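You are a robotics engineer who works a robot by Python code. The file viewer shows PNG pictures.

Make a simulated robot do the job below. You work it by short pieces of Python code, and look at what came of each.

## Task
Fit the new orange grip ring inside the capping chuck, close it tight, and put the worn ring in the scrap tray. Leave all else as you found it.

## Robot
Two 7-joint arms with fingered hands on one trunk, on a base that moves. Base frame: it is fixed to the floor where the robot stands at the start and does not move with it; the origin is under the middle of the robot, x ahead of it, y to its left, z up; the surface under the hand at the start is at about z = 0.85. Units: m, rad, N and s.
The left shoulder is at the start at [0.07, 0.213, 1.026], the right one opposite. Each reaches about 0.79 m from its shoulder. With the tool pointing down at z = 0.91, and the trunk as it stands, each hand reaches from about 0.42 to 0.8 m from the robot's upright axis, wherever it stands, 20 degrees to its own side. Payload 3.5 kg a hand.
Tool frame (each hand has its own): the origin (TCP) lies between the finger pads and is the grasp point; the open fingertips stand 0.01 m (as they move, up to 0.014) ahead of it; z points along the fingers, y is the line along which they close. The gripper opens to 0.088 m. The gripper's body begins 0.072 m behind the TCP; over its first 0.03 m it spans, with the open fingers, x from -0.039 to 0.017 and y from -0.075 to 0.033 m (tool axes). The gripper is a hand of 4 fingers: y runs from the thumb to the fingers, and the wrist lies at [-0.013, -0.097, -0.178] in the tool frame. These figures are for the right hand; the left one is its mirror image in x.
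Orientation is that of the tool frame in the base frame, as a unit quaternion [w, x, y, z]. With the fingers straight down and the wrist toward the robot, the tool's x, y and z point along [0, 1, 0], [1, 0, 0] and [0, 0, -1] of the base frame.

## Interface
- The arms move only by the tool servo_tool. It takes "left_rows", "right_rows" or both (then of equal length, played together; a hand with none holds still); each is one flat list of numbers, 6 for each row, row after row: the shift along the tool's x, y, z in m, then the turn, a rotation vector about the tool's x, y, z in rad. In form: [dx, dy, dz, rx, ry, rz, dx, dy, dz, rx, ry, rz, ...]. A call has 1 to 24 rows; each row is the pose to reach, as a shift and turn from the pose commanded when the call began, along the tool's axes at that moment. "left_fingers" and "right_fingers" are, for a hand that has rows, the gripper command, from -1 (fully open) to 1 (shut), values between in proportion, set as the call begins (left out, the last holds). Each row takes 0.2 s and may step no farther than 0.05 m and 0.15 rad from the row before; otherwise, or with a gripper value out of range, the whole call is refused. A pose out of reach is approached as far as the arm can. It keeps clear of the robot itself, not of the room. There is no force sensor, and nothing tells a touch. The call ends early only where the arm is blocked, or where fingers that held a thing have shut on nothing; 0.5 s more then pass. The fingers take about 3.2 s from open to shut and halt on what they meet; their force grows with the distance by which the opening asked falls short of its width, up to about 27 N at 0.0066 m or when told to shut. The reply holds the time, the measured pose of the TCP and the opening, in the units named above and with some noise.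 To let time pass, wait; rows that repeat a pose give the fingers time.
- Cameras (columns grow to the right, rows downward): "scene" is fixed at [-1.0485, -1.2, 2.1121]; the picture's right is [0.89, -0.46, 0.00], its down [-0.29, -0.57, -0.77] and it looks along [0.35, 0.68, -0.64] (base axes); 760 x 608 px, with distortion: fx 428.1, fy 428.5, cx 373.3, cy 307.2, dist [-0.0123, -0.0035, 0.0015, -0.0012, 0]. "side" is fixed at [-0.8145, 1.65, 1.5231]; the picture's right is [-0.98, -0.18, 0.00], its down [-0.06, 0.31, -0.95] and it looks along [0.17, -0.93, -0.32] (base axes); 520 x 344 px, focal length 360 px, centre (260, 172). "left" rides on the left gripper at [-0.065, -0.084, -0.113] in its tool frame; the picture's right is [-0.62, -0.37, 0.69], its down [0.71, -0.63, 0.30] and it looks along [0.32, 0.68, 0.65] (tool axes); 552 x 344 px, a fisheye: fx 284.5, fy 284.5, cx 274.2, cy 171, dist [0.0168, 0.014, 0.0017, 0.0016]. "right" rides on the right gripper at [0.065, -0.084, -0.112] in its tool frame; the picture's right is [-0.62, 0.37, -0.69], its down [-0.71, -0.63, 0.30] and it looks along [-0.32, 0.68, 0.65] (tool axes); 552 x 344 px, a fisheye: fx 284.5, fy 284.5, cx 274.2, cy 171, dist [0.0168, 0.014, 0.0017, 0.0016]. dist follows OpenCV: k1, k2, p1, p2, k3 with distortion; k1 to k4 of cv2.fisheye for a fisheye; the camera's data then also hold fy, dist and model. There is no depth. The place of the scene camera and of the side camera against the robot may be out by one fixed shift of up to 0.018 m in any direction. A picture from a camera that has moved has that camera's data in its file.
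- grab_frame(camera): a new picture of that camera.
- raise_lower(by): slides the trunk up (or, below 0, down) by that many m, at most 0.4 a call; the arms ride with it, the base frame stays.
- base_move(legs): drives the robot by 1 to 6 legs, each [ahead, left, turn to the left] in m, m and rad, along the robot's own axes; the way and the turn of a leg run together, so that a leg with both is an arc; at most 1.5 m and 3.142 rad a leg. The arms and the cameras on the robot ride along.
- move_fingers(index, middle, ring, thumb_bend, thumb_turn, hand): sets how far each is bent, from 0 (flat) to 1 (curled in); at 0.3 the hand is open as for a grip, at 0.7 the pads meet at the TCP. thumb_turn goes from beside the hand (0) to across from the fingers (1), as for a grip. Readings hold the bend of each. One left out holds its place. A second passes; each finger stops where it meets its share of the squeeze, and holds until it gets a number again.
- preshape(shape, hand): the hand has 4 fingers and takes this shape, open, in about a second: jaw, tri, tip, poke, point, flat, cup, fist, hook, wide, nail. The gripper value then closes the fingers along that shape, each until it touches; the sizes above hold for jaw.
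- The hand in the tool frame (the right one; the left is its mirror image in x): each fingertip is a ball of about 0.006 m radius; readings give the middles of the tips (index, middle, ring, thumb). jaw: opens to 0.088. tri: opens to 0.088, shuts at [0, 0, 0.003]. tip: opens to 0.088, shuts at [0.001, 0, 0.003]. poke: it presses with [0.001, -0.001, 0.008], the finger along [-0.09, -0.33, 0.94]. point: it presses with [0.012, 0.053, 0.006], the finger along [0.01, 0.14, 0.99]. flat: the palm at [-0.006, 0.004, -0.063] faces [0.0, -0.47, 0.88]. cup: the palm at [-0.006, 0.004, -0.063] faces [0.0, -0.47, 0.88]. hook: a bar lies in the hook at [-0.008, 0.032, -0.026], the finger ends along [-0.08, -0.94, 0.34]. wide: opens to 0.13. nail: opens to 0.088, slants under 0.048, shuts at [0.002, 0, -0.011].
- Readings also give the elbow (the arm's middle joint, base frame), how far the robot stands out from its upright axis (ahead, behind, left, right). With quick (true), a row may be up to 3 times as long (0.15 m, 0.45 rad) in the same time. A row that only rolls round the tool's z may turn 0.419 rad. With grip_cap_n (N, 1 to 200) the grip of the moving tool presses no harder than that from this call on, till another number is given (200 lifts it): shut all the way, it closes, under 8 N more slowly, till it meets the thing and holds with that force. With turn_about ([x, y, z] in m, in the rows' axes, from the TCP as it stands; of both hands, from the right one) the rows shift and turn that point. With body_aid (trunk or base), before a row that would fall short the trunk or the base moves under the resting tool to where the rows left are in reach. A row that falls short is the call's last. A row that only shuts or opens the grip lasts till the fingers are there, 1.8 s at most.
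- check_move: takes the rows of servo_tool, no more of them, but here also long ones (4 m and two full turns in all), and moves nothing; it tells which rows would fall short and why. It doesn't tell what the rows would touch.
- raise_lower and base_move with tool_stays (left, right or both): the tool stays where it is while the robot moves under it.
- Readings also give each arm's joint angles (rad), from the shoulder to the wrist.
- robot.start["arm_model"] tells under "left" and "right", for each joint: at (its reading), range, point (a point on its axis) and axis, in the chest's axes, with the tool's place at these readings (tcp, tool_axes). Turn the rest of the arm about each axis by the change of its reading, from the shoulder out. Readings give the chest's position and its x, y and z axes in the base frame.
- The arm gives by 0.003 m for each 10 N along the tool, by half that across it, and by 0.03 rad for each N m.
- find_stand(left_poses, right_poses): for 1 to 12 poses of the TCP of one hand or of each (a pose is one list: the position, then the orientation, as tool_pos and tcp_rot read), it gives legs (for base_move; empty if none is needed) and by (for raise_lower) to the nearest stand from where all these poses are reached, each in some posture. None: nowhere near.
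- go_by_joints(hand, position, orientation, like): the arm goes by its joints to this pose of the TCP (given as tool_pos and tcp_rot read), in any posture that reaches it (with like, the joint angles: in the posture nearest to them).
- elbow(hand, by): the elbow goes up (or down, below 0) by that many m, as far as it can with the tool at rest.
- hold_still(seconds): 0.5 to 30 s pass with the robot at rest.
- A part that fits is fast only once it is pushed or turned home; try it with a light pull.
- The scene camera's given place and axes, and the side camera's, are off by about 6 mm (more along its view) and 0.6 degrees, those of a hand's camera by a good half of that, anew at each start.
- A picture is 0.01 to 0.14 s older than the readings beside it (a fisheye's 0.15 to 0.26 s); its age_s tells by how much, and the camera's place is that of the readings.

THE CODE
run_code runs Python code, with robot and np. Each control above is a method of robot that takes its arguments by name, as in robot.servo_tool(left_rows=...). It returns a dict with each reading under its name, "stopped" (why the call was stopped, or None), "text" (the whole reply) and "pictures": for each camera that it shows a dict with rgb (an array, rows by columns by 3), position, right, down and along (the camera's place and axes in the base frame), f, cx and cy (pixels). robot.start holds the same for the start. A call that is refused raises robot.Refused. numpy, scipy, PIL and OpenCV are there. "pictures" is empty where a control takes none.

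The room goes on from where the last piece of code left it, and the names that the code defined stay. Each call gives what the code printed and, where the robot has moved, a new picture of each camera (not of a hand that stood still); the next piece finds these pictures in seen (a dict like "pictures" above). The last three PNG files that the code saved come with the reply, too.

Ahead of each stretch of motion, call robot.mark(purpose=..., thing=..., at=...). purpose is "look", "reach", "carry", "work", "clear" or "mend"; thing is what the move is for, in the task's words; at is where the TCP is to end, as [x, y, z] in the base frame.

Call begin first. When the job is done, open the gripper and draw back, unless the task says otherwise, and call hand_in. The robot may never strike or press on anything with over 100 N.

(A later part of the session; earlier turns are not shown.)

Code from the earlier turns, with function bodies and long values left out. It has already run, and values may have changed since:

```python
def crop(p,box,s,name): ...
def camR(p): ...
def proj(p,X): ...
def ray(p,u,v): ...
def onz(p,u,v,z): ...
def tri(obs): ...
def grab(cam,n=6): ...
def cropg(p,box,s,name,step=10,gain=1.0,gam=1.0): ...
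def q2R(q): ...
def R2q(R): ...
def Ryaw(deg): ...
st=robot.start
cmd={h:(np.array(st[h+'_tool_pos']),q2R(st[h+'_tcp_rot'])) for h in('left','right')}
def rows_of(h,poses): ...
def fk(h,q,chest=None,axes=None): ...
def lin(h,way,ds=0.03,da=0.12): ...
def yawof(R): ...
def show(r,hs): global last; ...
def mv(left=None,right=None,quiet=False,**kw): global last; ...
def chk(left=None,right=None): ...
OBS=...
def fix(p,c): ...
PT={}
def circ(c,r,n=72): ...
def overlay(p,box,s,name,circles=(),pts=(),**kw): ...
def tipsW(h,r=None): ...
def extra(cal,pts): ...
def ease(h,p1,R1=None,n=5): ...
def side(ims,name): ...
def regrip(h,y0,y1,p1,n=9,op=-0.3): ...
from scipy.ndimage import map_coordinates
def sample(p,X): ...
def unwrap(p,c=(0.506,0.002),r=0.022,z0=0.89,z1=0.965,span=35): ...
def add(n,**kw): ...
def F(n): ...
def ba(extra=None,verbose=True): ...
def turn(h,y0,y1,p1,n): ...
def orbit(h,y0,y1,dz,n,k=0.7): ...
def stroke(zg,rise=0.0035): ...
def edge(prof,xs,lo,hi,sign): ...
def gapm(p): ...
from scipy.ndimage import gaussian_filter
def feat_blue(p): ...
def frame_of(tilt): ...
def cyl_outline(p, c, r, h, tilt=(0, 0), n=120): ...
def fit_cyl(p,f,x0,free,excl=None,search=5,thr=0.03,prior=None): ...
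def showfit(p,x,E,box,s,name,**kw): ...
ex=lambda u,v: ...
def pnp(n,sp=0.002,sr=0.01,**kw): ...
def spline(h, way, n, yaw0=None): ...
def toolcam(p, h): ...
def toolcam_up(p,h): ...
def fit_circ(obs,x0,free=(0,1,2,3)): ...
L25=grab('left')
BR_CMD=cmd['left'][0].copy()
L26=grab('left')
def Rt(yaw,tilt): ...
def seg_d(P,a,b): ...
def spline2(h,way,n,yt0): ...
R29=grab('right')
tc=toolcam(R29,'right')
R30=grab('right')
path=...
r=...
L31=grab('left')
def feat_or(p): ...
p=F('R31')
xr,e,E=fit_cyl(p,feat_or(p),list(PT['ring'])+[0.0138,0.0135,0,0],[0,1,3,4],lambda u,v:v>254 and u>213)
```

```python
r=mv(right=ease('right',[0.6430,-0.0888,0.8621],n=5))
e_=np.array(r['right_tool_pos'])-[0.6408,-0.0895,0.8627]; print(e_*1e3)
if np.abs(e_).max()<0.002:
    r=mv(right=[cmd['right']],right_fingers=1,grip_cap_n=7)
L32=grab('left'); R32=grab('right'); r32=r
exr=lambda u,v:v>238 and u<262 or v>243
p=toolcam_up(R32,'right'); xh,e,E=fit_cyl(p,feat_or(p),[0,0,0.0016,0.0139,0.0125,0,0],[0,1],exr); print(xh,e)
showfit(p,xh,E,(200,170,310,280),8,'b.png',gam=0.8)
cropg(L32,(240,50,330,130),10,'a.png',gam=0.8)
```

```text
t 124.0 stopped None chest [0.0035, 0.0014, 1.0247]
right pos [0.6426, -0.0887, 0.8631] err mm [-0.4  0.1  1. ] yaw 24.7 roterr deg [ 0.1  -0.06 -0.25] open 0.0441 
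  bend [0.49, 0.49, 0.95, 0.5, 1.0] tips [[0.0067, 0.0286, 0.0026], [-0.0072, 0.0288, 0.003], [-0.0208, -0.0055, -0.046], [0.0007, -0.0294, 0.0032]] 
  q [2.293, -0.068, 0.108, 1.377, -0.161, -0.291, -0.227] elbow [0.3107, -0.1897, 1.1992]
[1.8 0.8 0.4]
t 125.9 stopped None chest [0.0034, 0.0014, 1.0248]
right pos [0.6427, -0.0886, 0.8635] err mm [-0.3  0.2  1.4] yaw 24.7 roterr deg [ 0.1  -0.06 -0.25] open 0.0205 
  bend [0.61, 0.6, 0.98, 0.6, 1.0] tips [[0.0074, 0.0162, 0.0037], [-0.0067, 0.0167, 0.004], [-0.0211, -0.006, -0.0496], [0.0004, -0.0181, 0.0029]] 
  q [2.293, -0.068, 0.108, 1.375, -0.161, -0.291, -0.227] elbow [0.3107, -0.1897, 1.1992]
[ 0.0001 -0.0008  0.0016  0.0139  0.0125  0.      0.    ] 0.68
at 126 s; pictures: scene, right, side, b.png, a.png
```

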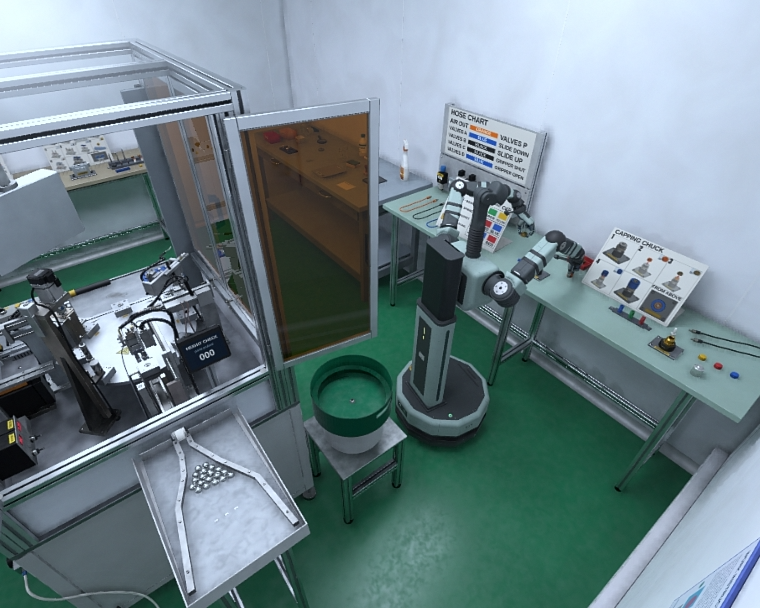

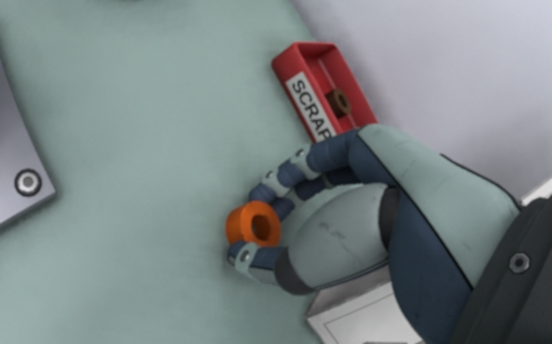

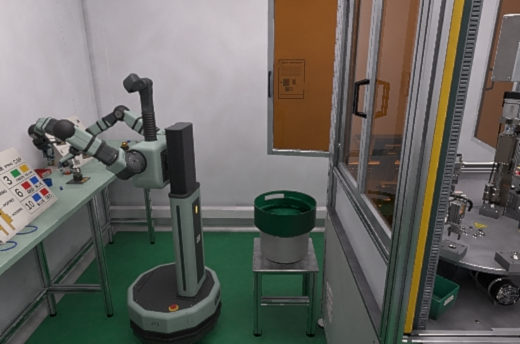

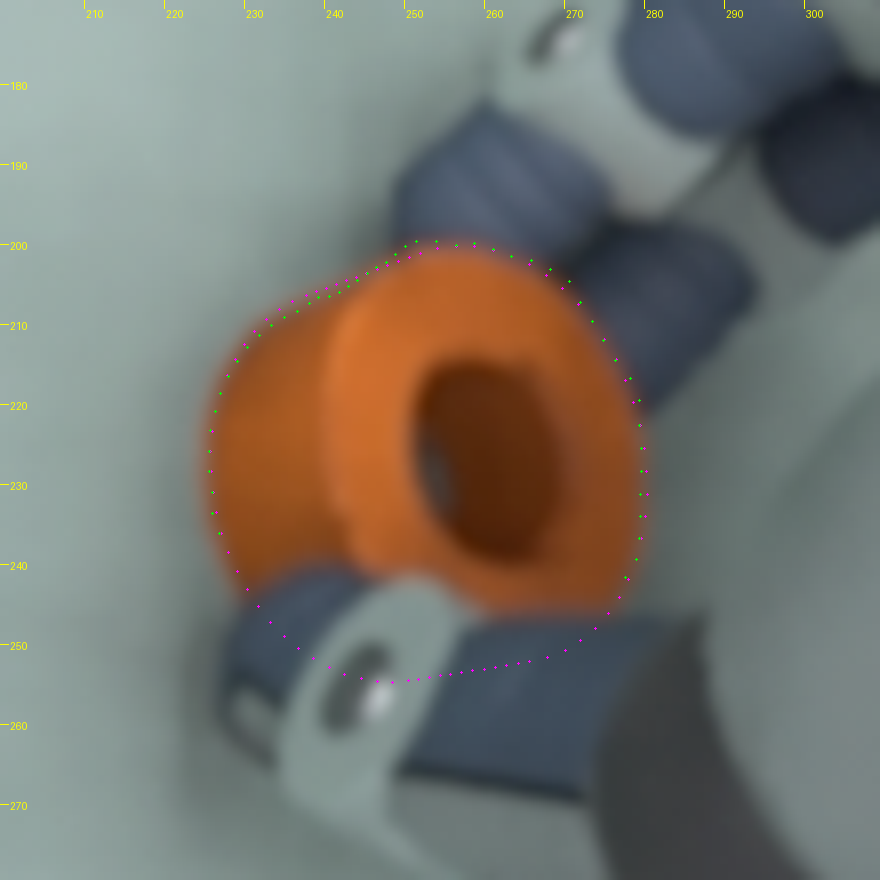

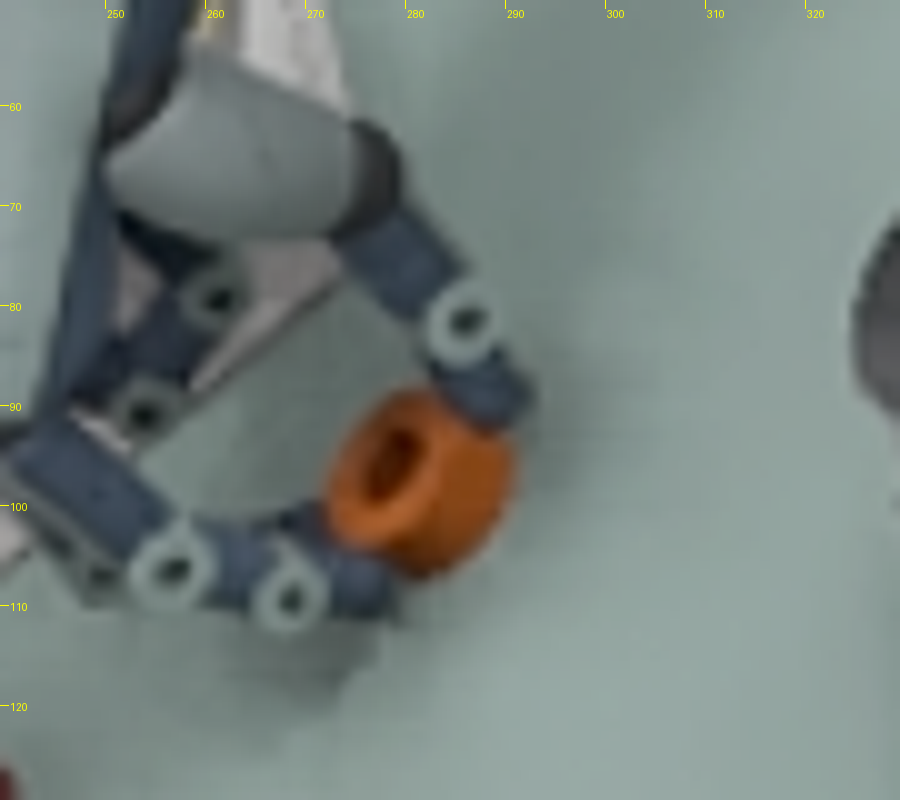

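```python
robot.mark(purpose='carry',thing='new orange grip ring',at=[0.5055,0.0025,0.9375])
c0=cmd['right'][0]
path=spline('right',[(0.18,c0+[-0.002,0.001,0.03],25),(0.48,[0.585,-0.05,0.965],34),(0.76,[0.509,0.001,0.964],45),(0.93,[0.5073,0.0026,0.9495],45),(1,[0.5073,0.0026,0.949],45)],17)
if chk(right=path): r=mv(right=path)
L33=grab('left'); R33=grab('right'); r33=r
p=toolcam_up(R33,'right'); xh,e,E=fit_cyl(p,feat_or(p),[0,0,0.0016,0.0139,0.0125,0,0],[0,1],exr); print(xh,e)
print(fit_cyl(p,feat_or(p),xh,[0,1,5,6],exr)[:2])
showfit(p,xh,E,(110,165,310,335),6,'b.png',gam=0.8)
cropg(L33,(290,25,425,165),8,'a.png',gam=0.8)
```

```text
max step 0.0244 0.052
every row is in reach
t 129.7 stopped None chest [0.0029, 0.0017, 1.0263]
right pos [0.5053, 0.0026, 0.9504] err mm [-2.   0.   1.4] yaw 44.8 roterr deg [ 0.04  0.11 -0.18] open 0.0205 
  bend [0.61, 0.6, 1.0, 0.6, 1.0] tips [[0.0087, 0.0148, 0.0026], [-0.007, 0.016, 0.0025], [-0.0215, -0.0025, -0.0546], [0.0008, -0.0179, 0.0013]] 
  q [2.735, -0.119, 0.278, 1.798, -0.293, -0.318, -0.304] elbow [0.2104, -0.1686, 1.2815]
[-0.0017  0.0005  0.0016  0.0139  0.0125  0.      0.    ] 0.99
(array([-0.0026,  0.0011,  0.0016,  0.0139,  0.0125, -0.0653, -0.1327]), np.float64(0.99))
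at 130 s; pictures: scene, right, side, b.png, a.png
```

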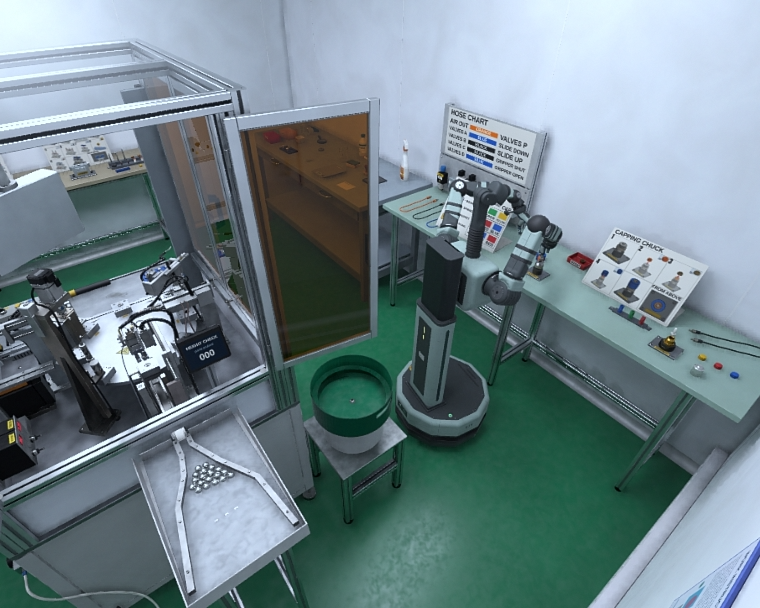

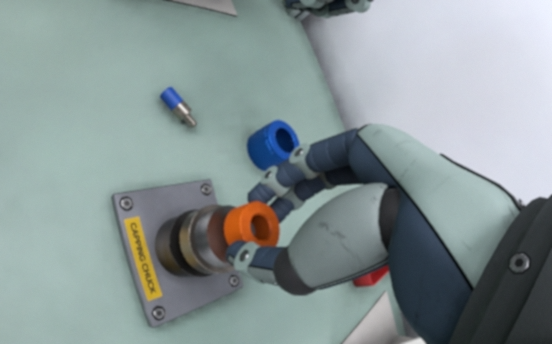

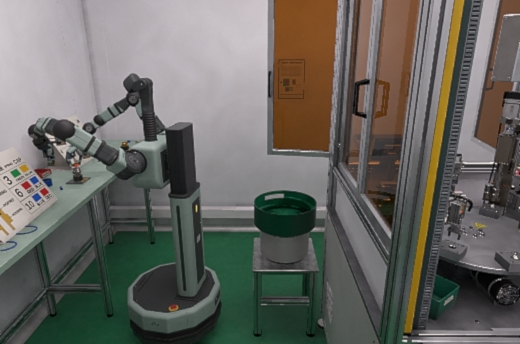

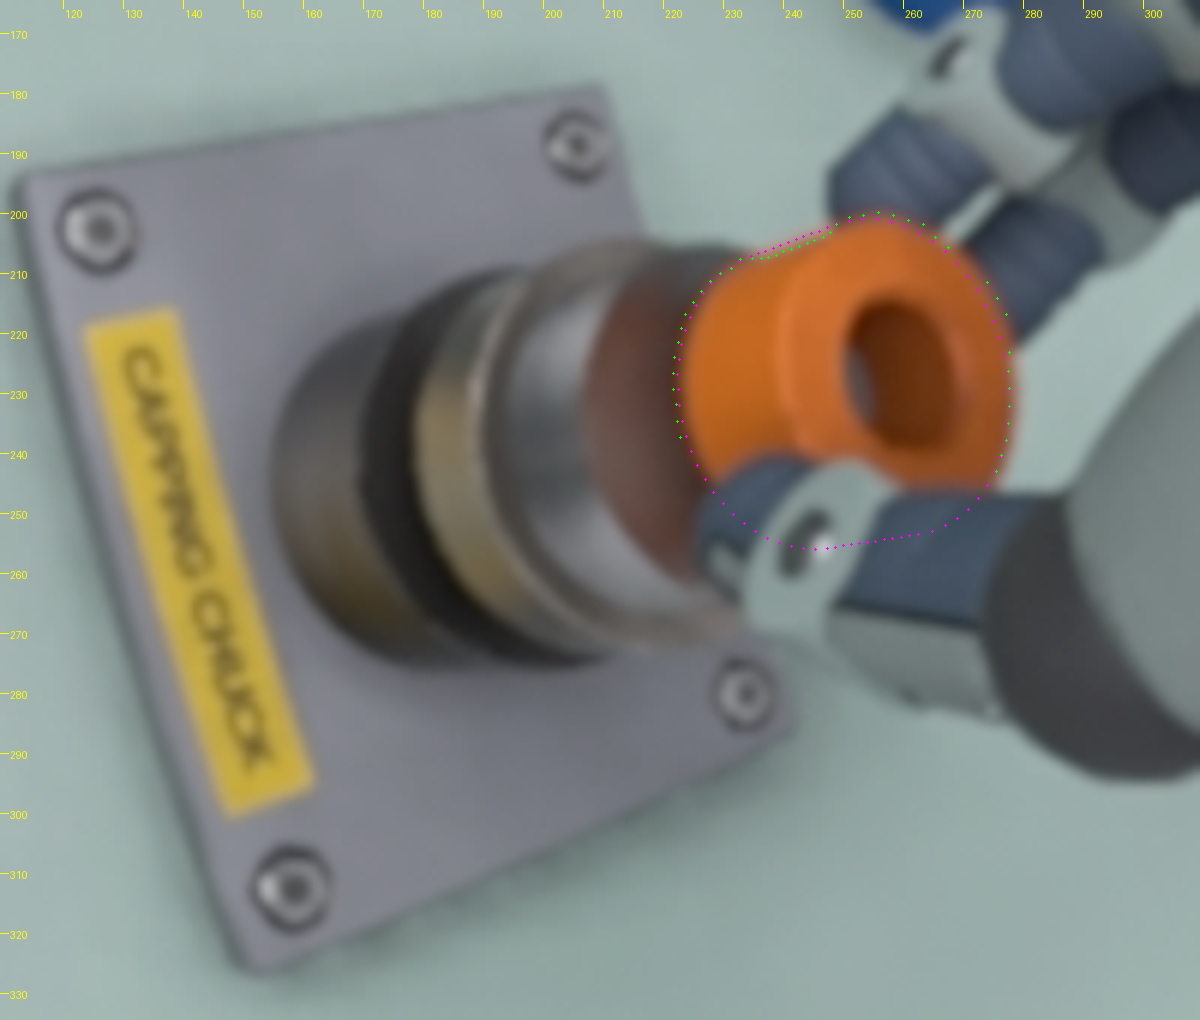

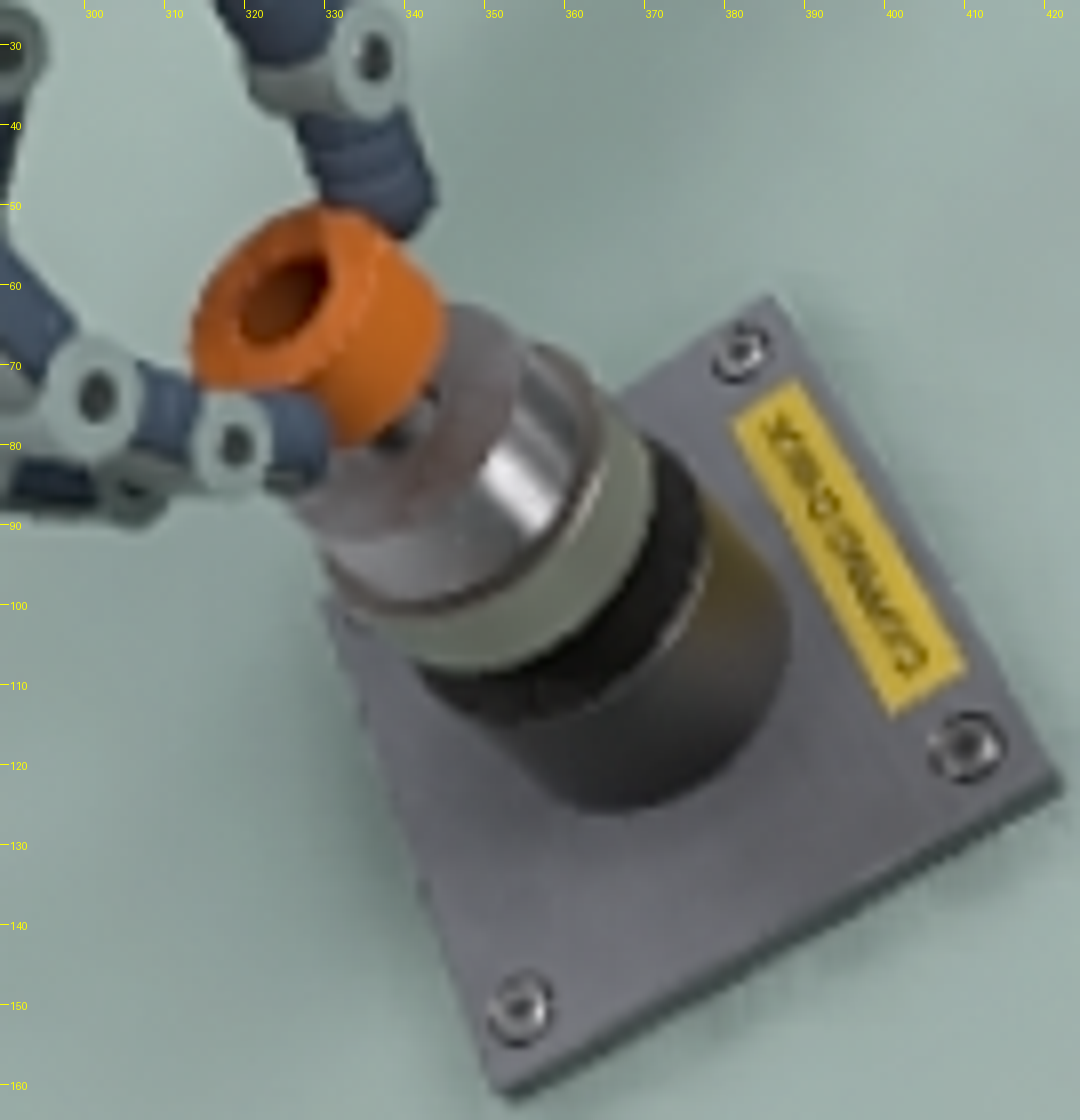

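```python
add('L33',s1=(354.6,150.3),s2=(410.2,117.6),s3=(382.1,68.5),c3=(385.7,61.3),c1=(351.5,160.8),c4=(329.3,99),held=(325.0,61.7))
add('R33',s2=(126.2,202.7),s1=(205.7,188.6),s3=(158.6,312.4),s4=(233.8,280.0),c1=(209.7,178.2),held=(259.8,226.6))
ba(extra,False)
add('L29',s1=(354.6,150.3))
del OBS['s1'][-1]
bt=fit_circ({'R33':[(206.3,232),(207.5,222),(212,212),(222,205.5),(208.5,245),(214,255),(222,261.5)],'R27':[(190,238),(193,224),(200,215.5),(211,212.5),(194,253),(203,264)],'L27':[(345,61.8),(353.8,71),(334,91.2),(324.3,82),(345,86)],'L33':[(346,62.3),(354.2,71.5),(334,91.8),(345,86.6)]},[0.5055,0.0025,0.927,0.0175]); print('body top',bt)
print('held-worn',PT['held']-PT['worn'],'held-body',PT['held']-bt[0][:3])
cs=[(bt[0][:3],bt[0][3]),(PT['held'],0.0135),(PT['held'],0.0066),(PT['held']-[0,0,.012],0.0135)]
overlay(F('L33'),(295,35,375,110),11,'a.png',cs,gam=0.8); overlay(F('R33'),(180,175,300,285),8,'b.png',cs,gam=0.8)
```

```text
L [-2.2  1.6 -5.4] [-0.05  0.85  0.13] [0.5 0.5 0.7]
R [ 3.3 -1.5  5.8] [-0.05 -0.45  0.35] [0.6 0.7 0.9]
S [ 1.3 -0.8  4.4] [ 0.04 -0.09  0.29] [10.3 10.5 11. ]
D [-2.5 -1.6  4.6] [-0.01 -0.02  0.11] [10.7 10.4 11.4]
L0 [ 0.5 -0.6 -0.4] [-0.04 -0.01  0.05]
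L1 [ 0.8  0.7 -0.5] [ 0.17 -0.12  0.16]
L2 [ 0.2 -0.6  0.3] [-0.05 -0.05  0.1 ]
L21 [-0.7  0.5  0.3] [-0.02  0.14 -0.01]
L24 [-0.1  0.  -0.1] [-0.03  0.07 -0.02]
L27 [-0.4  0.6 -0.1] [0.01 0.05 0.01]
L3 [ 0.1 -0.7 -0.5] [-0.08 -0.07 -0.12]
L33 [-0.4  0.2  0.3] [-0.04  0.11 -0.06]
L5b [-0.5 -1.2  0.3] [-0.12  0.04 -0.03]
R0 [-0.9  0.1  1. ] [ 0.11  0.15 -0.05]
R24 [ 1.2  0.7 -0.4] [ 0.09 -0.16 -0.  ]
R27 [ 0.5  0.9 -0.1] [0.12 0.01 0.08]
R33 [-0.3 -0.6  0. ] [-0.09 -0.   -0.04]
top [0.5055 0.0034 0.9538] [0.5 0.6 0.9] 
s1 [0.5339 0.0486 0.8605] [0.5 0.4 0.8] 
s2 [0.4636 0.0367 0.8606] [0.4 0.4 0.8] 
s3 [ 0.4771 -0.0435  0.8605] [0.5 0.5 0.8] 
ring [ 0.6401 -0.0888  0.8645] [0.9 0.7 1. ] 
c3 [ 0.4704 -0.0537  0.8585] [0.5 0.5 0.8] 
c2 [0.4534 0.0436 0.8587] [0.5 0.4 0.8] 
c1 [0.5408 0.0584 0.8587] [0.5 0.4 0.8] 
c4 [ 0.557  -0.0387  0.8588] [0.6 0.5 0.8] 
tnl [0.7332 0.0169 0.8807] [2.7 1.4 2.4] 
tnr [ 0.7454 -0.0868  0.8809] [3.4 1.5 3.4] 
tfr [ 0.8271 -0.0777  0.8799] [4.6 1.8 3.8] 
s4 [ 0.5474 -0.0316  0.8605] [0.5 0.5 0.8] 
worn [0.5059 0.0022 0.9389] [0.6 0.5 0.8] 
held [0.5051 0.0029 0.9523] [0.6 0.5 0.8] 
plate middle [0.5055 0.0025 0.8605]
body top (array([0.5058, 0.0024, 0.9265, 0.0176]), np.float64(0.44))
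held-worn [-0.0007  0.0007  0.0134] held-body [-0.0007  0.0005  0.0258]
at 130 s; pictures: a.png, b.png
```

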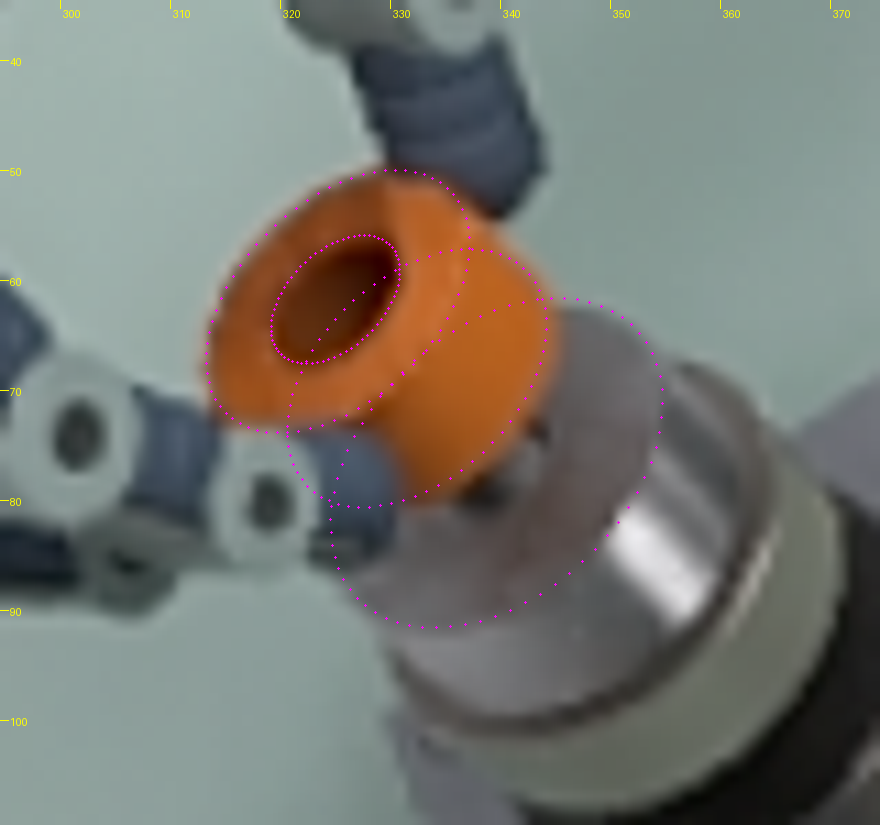

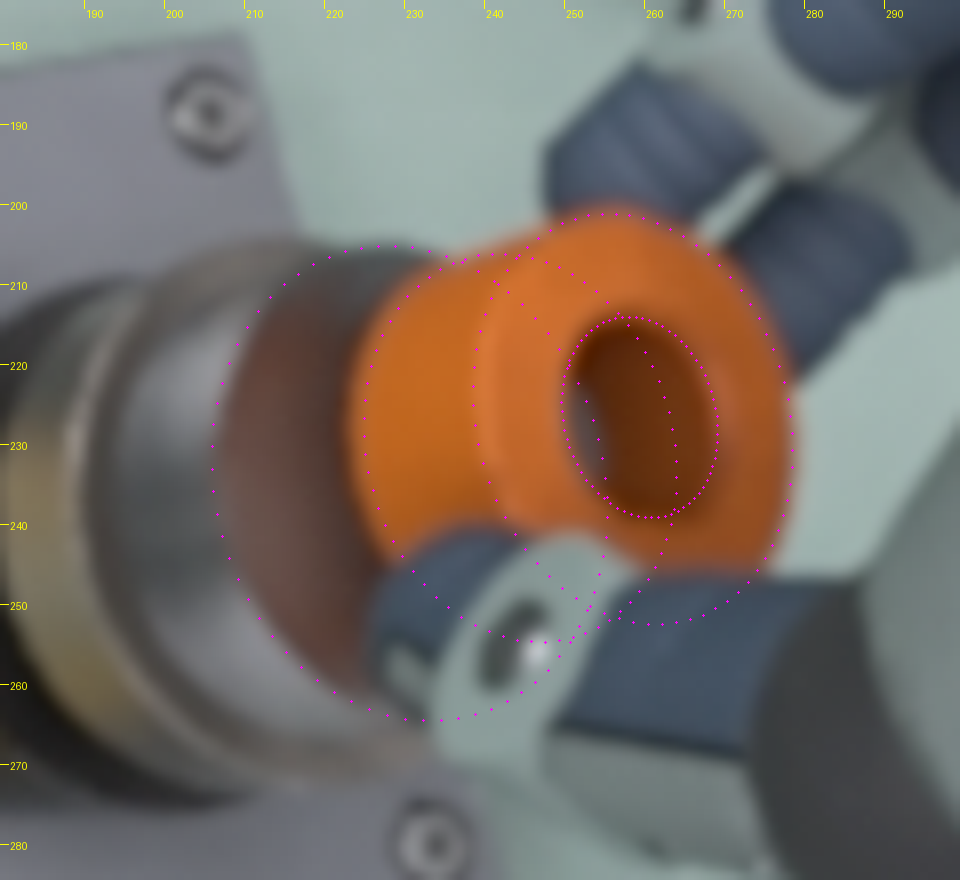

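```python
c0=cmd['right'][0]; Rr=cmd['right'][1]
path=[(c0+[0.0008*min(1,i/2),-0.0005*min(1,i/2),-dz],Rr) for i,dz in enumerate([0.002,0.0045,0.0075,0.0105,0.013,0.0143,0.0146],1)]
r=mv(right=path)
L34=grab('left'); R34=grab('right'); r34=r
cs=[(bt[0][:3],bt[0][3]),(PT['worn'],0.0135),(PT['worn'],0.0066)]
side([overlay(F(n),(305,45,375,110),10,None,cs,gam=0.8) for n in('L28','L34')],'a.png'); side([overlay(F(n),(190,180,300,280),7,None,[],gam=0.8) for n in('R28','R34')],'b.png')
```

```text
t 131.3 stopped None chest [0.0037, 0.0005, 1.0239]
right pos [0.5075, 0.0015, 0.9367] err mm [-0.6 -0.6  2.3] yaw 44.7 roterr deg [ 0.    0.   -0.28] open 0.0212 
  bend [0.62, 0.61, 1.0, 0.6, 1.0] tips [[0.0087, 0.0148, 0.0026], [-0.007, 0.016, 0.0025], [-0.0215, -0.0025, -0.0546], [0.0008, -0.0179, 0.0013]] 
  q [2.707, -0.124, 0.271, 1.81, -0.293, -0.278, -0.319] elbow [0.2175, -0.1695, 1.2794]
at 131 s; pictures: scene, right, side, a.png, b.png
```

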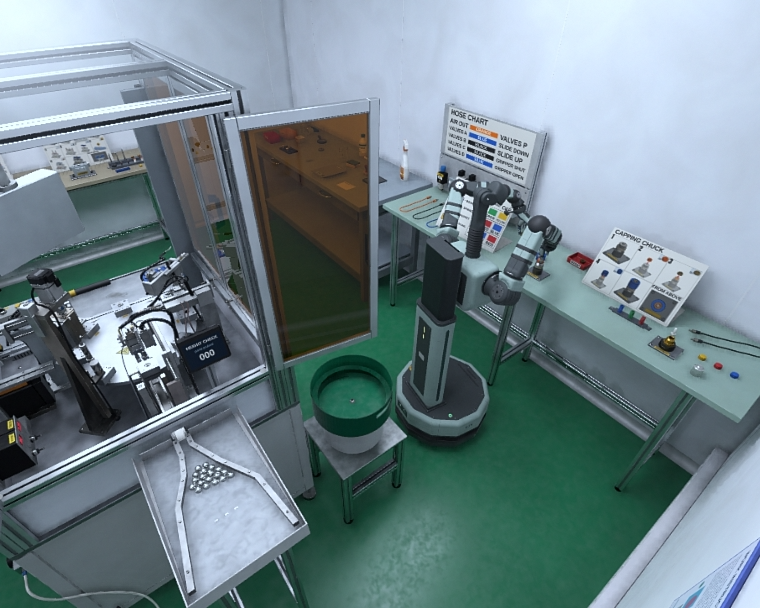

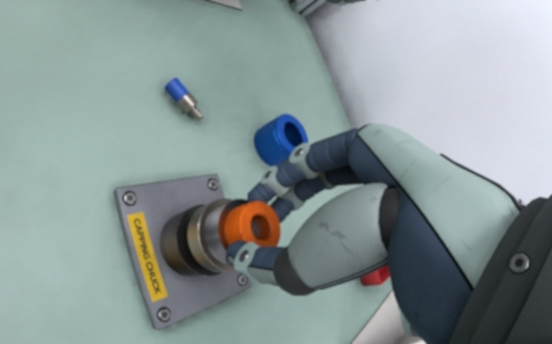

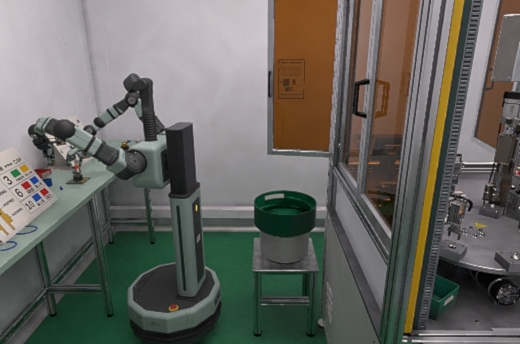

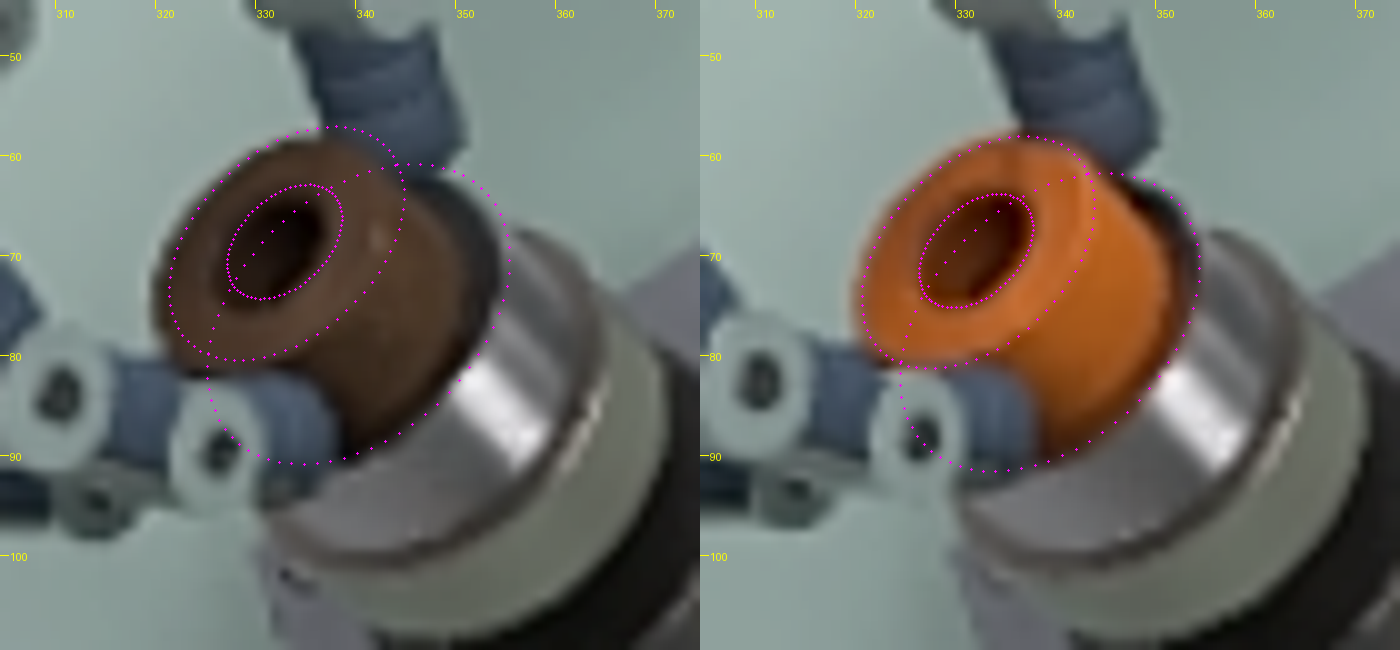

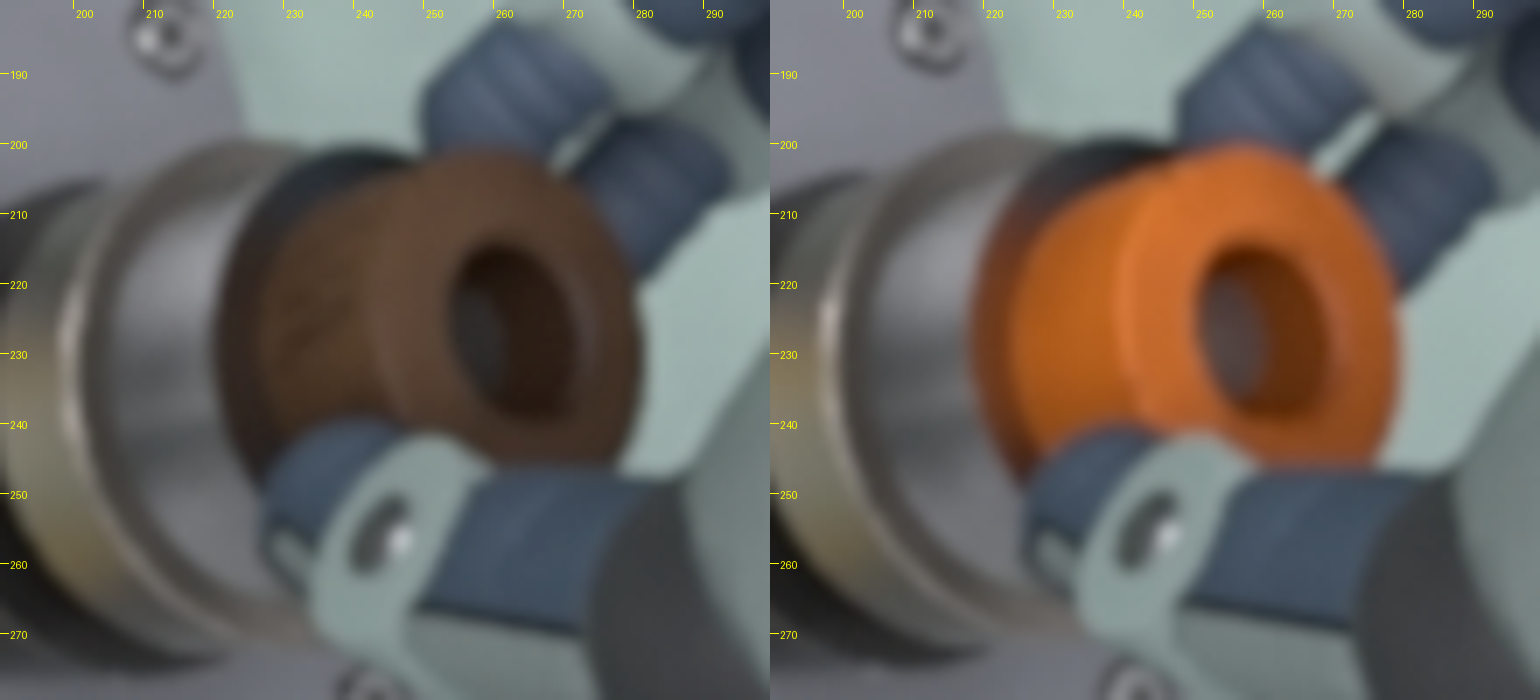

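```python
def cam_at(h,pos,R):
    q=toolcam(st['pictures'][h],h)
    q['position']=np.array(pos)+R@q['position']
    for k in('right','down','along'): q[k]=R@q[k]
    return q
print(proj(cam_at('right',[0.54,-0.2,1.01],Ryaw(60)),[[0.5055,0.0025,0.96],[0.5055,0.0025,0.86],[0.621,0.095,0.87]]))
robot.mark(purpose='clear',thing='new orange grip ring',at=[0.5075,0.002,0.97])
r=mv(right=[cmd['right']],right_fingers=0.05)
c0=cmd['right'][0]
robot.mark(purpose='carry',thing='brass piece of the capping chuck',at=[0.5055,0.003,0.944])
pr=spline('right',[(0.22,c0+[0,0,0.032],45),(0.7,[0.538,-0.19,1.008],59),(0.85,[0.54,-0.2,1.01],60),(1,[0.54,-0.2,1.01],60)],17)
B=BR_CMD+[0,-0.0015,0]
pl=spline('left',[(0.25,cmd['left'][0],-60),(0.75,B+[0,0.003,0.028],-60),(0.93,B+[0,0,0.0105],-60),(1,B+[0,0,0.010],-60)],17)
if chk(left=pl,right=pr): r=mv(left=pl,right=pr)
L35=grab('left'); R35=grab('right'); r35=r
cropg(L35,(240,150,440,315),6,'a.png',gam=0.7); cropg(R35,(120,0,280,140),8,'b.png',gam=0.7)
side([cropg(p,(235,160,385,280),5,None,gam=0.7) for p in (L25,L35)],'c.png')
```

```text
[[205.9177  18.104 ]
 [161.8329  72.9393]
 [245.8386  60.9317]]
t 133.0 stopped None chest [0.0038, 0.0015, 1.0247]
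right pos [0.5064, 0.0014, 0.935] err mm [-1.7 -0.7  0.6] yaw 44.8 roterr deg [-0.11  0.04 -0.18] open 0.0418 
  bend [0.51, 0.51, 0.95, 0.51, 1.0] tips [[0.0091, 0.026, 0.0027], [-0.0068, 0.0269, 0.0026], [-0.021, -0.0056, -0.0466], [-0.0004, -0.0283, 0.0029]] 
  q [2.707, -0.126, 0.271, 1.815, -0.293, -0.276, -0.318] elbow [0.2172, -0.166, 1.2769]
max step 0.0341 0.042
max step 0.0261 0.0
every row is in reach
t 137.4 stopped None chest [0.0036, 0.0007, 1.0255]
left pos [0.5059, 0.0051, 0.9533] err mm [-1.2  1.6  0.1] yaw -60.0 roterr deg [0.   0.   0.02] open 0.0307 
  bend [0.58, 0.57, 1.0, 0.55, 1.0] tips [[-0.0069, 0.0197, 0.0039], [0.0088, 0.0212, 0.0024], [0.0206, -0.0031, -0.0545], [-0.0001, -0.0218, 0.0021]] 
  q [2.381, 0.375, 0.951, 1.714, 0.485, -0.436, -0.988] elbow [0.2811, 0.3011, 1.2164]
right pos [0.5383, -0.1995, 1.0108] err mm [-1.7  0.5  0.8] yaw 59.9 roterr deg [ 0.25  0.05 -0.13] open 0.0418 
  bend [0.51, 0.51, 0.95, 0.51, 1.0] tips [[0.0091, 0.026, 0.0027], [-0.0068, 0.0269, 0.0026], [-0.021, -0.0056, -0.0466], [-0.0004, -0.0283, 0.0029]] 
  q [2.683, 0.302, -0.037, 1.497, -0.56, -0.852, -0.761] elbow [0.2217, -0.2993, 1.2637]
at 137 s; pictures: scene, right, left, side, a.png, b.png, c.png
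```

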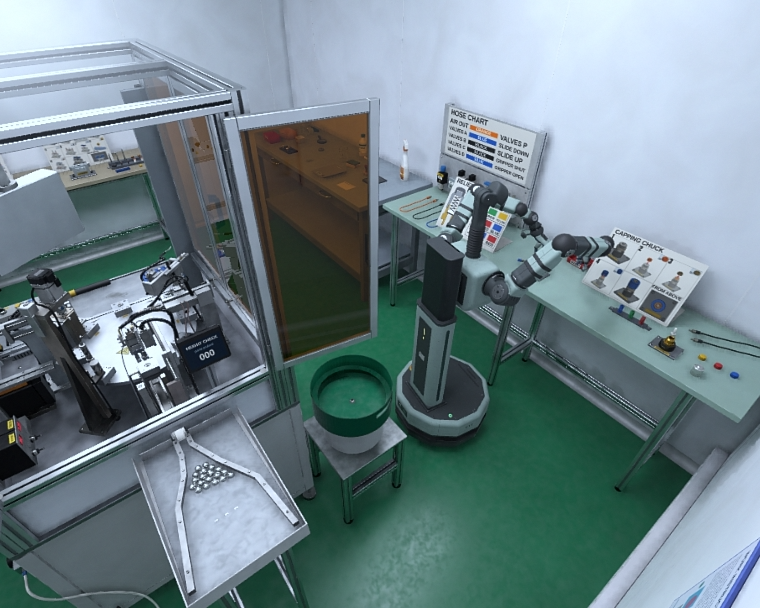

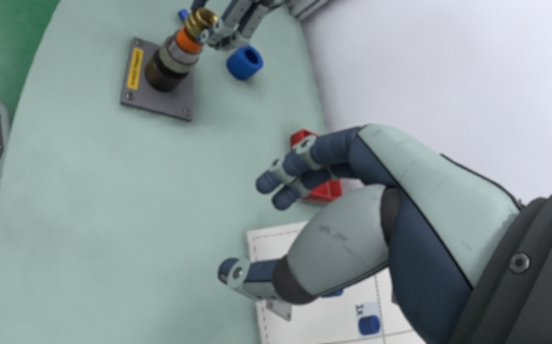

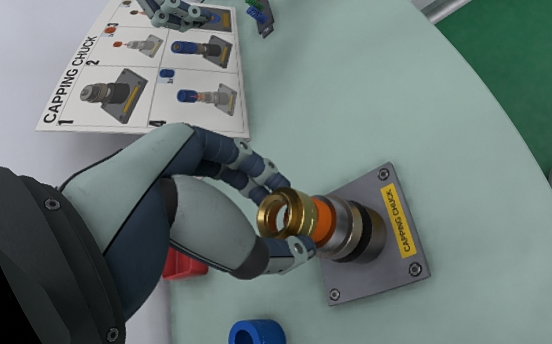

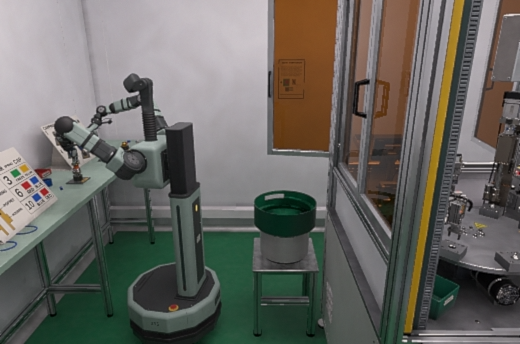

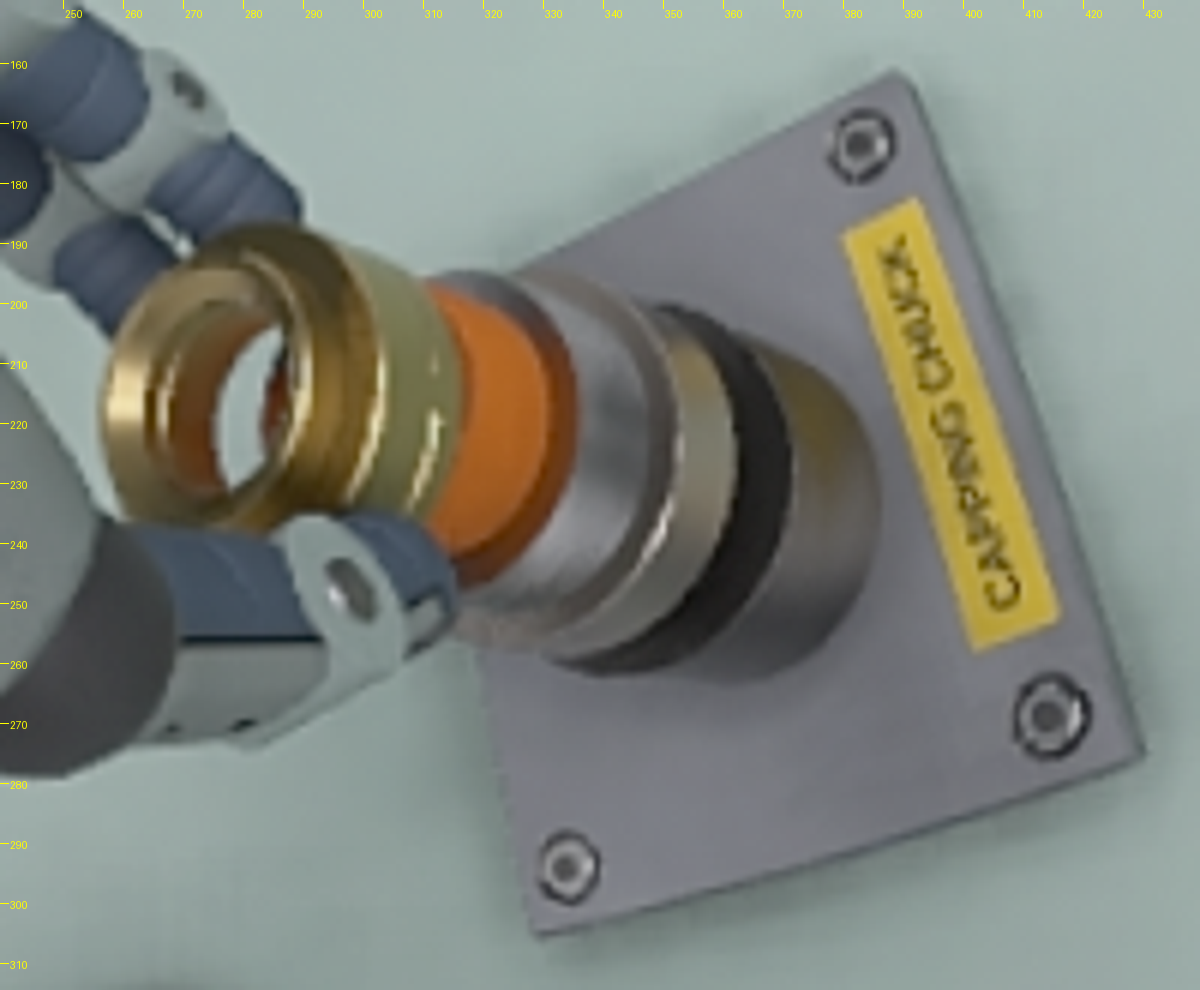

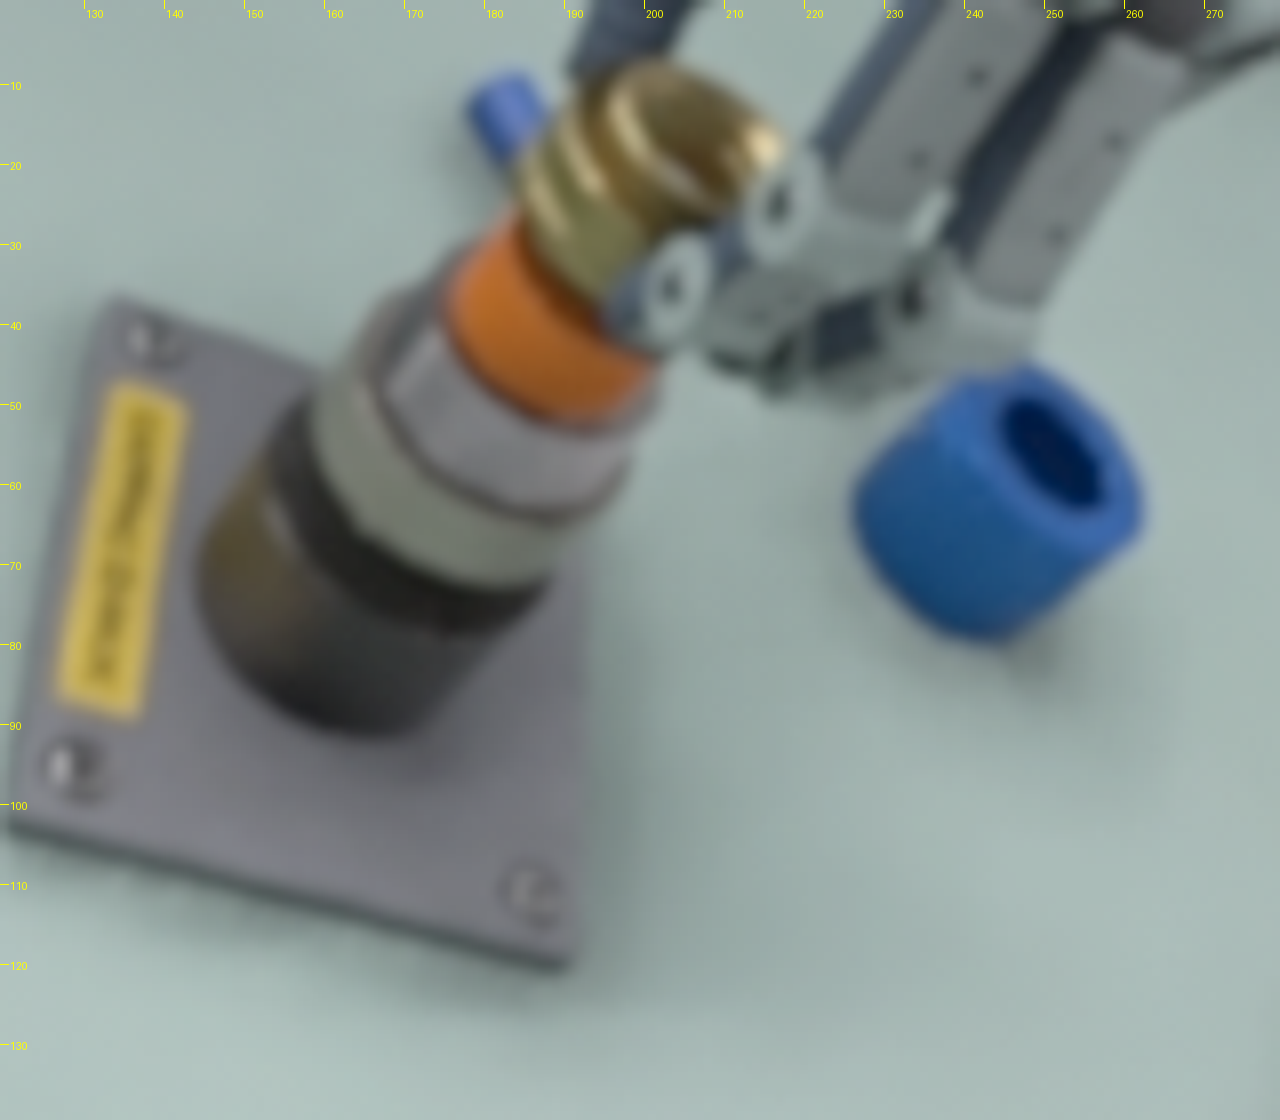

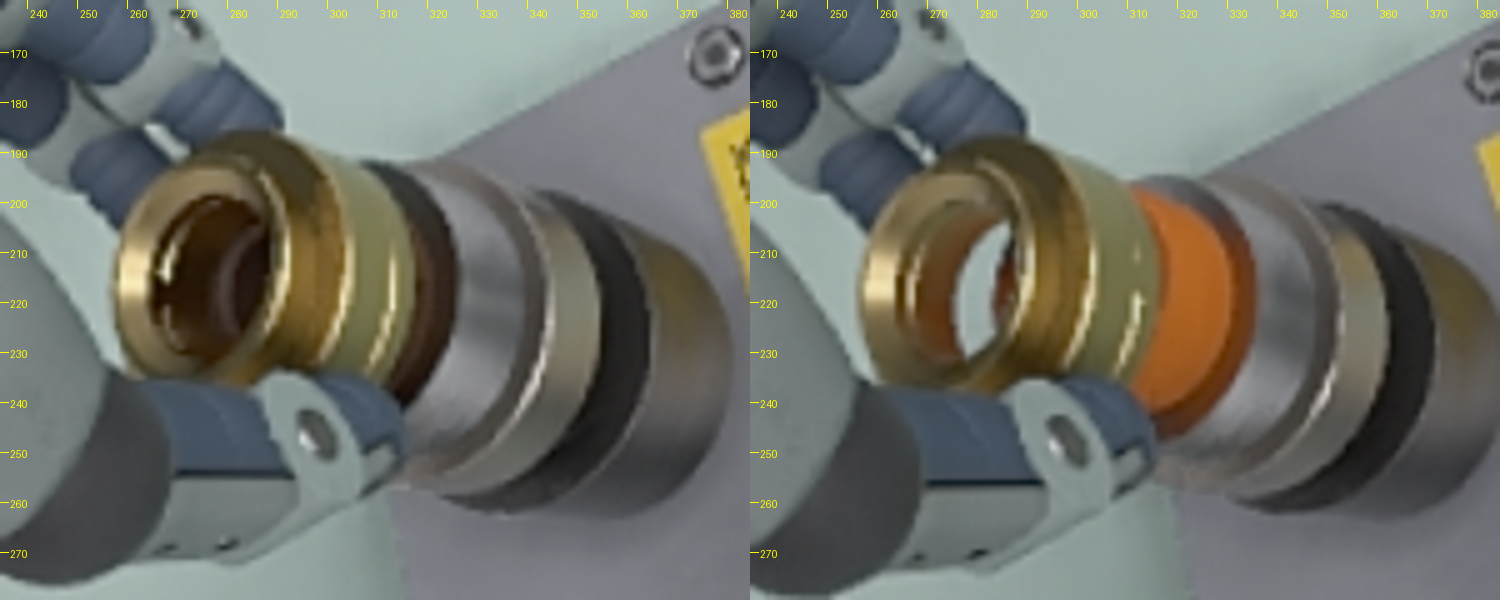

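```python
def blob(p,u,v,r=2.2):
    # middle of the dark socket of a screw near (u,v)
    g=p['rgb'].astype(float).mean(2); d=gaussian_filter(g,1.2)-gaussian_filter(g,2.6)
    U,V=np.meshgrid(np.arange(u-r,u+r,0.05),np.arange(v-r,v+r,0.05)); s=map_coordinates(d,[V,U],order=3); i=np.unravel_index(np.argmin(s),s.shape); return (U[i],V[i])
print([np.round(blob(L35,*q),1) for q in[(382.7,173.6),(414.3,268.6),(333.9,293.9)]])
pnp('L35',0.001,0.003,s3=blob(L35,382.7,173.6),s2=blob(L35,414.3,268.6),s1=blob(L35,333.9,293.9))
pnp('L25',0.001,0.003,s3=blob(L25,377.6,170.5),s2=blob(L25,410.5,269.5),s1=blob(L25,327.7,295))
print('cam shift',(F('L35')['position']-F('L25')['position'])*1e3)
o25={'L25':[(317.3,217),(316,207),(311,196.5),(315.5,228),(311.5,235)]}; o35={'L35':[(316.5,217),(315.3,207),(310,196.8),(314.6,228),(310.8,235)]}
b25=fit_circ(o25,[0.5055,0.003,0.9351,0.0168],free=(0,1)); dz=F('L35')['position'][2]-F('L25')['position'][2]
b35=fit_circ(o35,[0.5055,0.003,0.9351+dz,0.0168],free=(0,1)); print(b25,b35)
print('body',fit_circ({'L25':[(326,216),(324.5,206),(318,195),(309,191.5),(323,229),(316,240)]},bt[0],free=(0,1)),fit_circ({'L35':[(335.6,219),(334,209),(327,198),(317,194.4),(332.5,233),(324,244)]},bt[0],free=(0,1)))
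pnp('R35',0.001,0.003,s2=(138.5,42),s3=(129,95.3),s4=(186,111),c3=(120.3,101.7),c4=(191,119.5),c2=(133,35.7))
o35['R35']=[(184.3,24),(186,29.5),(190,34),(195,37.5)]
b2=fit_circ(o35,b35[0],free=(0,1,2)); print(b2)
cs=[(bt[0][:3],bt[0][3]),(b35[0][:3],b35[0][3]),(b35[0][:3]+[0,0,0.0178],0.0128)]
overlay(F('L35'),(245,170,365,270),9,'a.png',cs,gam=0.8); overlay(F('R35'),(150,0,230,80),10,'b.png',cs,gam=0.8)
```

```text
[array([382.6, 173.6]), array([414.2, 268.9]), array([333.7, 294.2])]
L35 dpos [-0.5 -0.9  0.4] drot [-0.09  0.03 -0.08] res [ 0.1 -0.1 -0.1 -0.  -0.   0.1]
L25 dpos [-0.6  0.2  0. ] drot [0.02 0.06 0.  ] res [ 0.  -0.  -0.  -0.   0.   0.1]
cam shift [0.4605 0.5786 9.8266]
(array([0.5054, 0.0038, 0.9351, 0.0168]), np.float64(0.27)) (array([0.5064, 0.0043, 0.9449, 0.0168]), np.float64(0.15))
body (array([0.5062, 0.0019, 0.9265, 0.0176]), np.float64(0.19)) (array([0.506 , 0.0023, 0.9265, 0.0176]), np.float64(0.2))
R35 dpos [0.3 0.7 0.4] drot [ 0.05 -0.08  0.06] res [ 0.1 -0.1  0.1  0.2 -0.1 -0.   0.  -0.3  0.2  0.  -0.4  0.2]
(array([0.5052, 0.005 , 0.9468, 0.0168]), np.float64(0.23))
at 137 s; pictures: a.png, b.png
```

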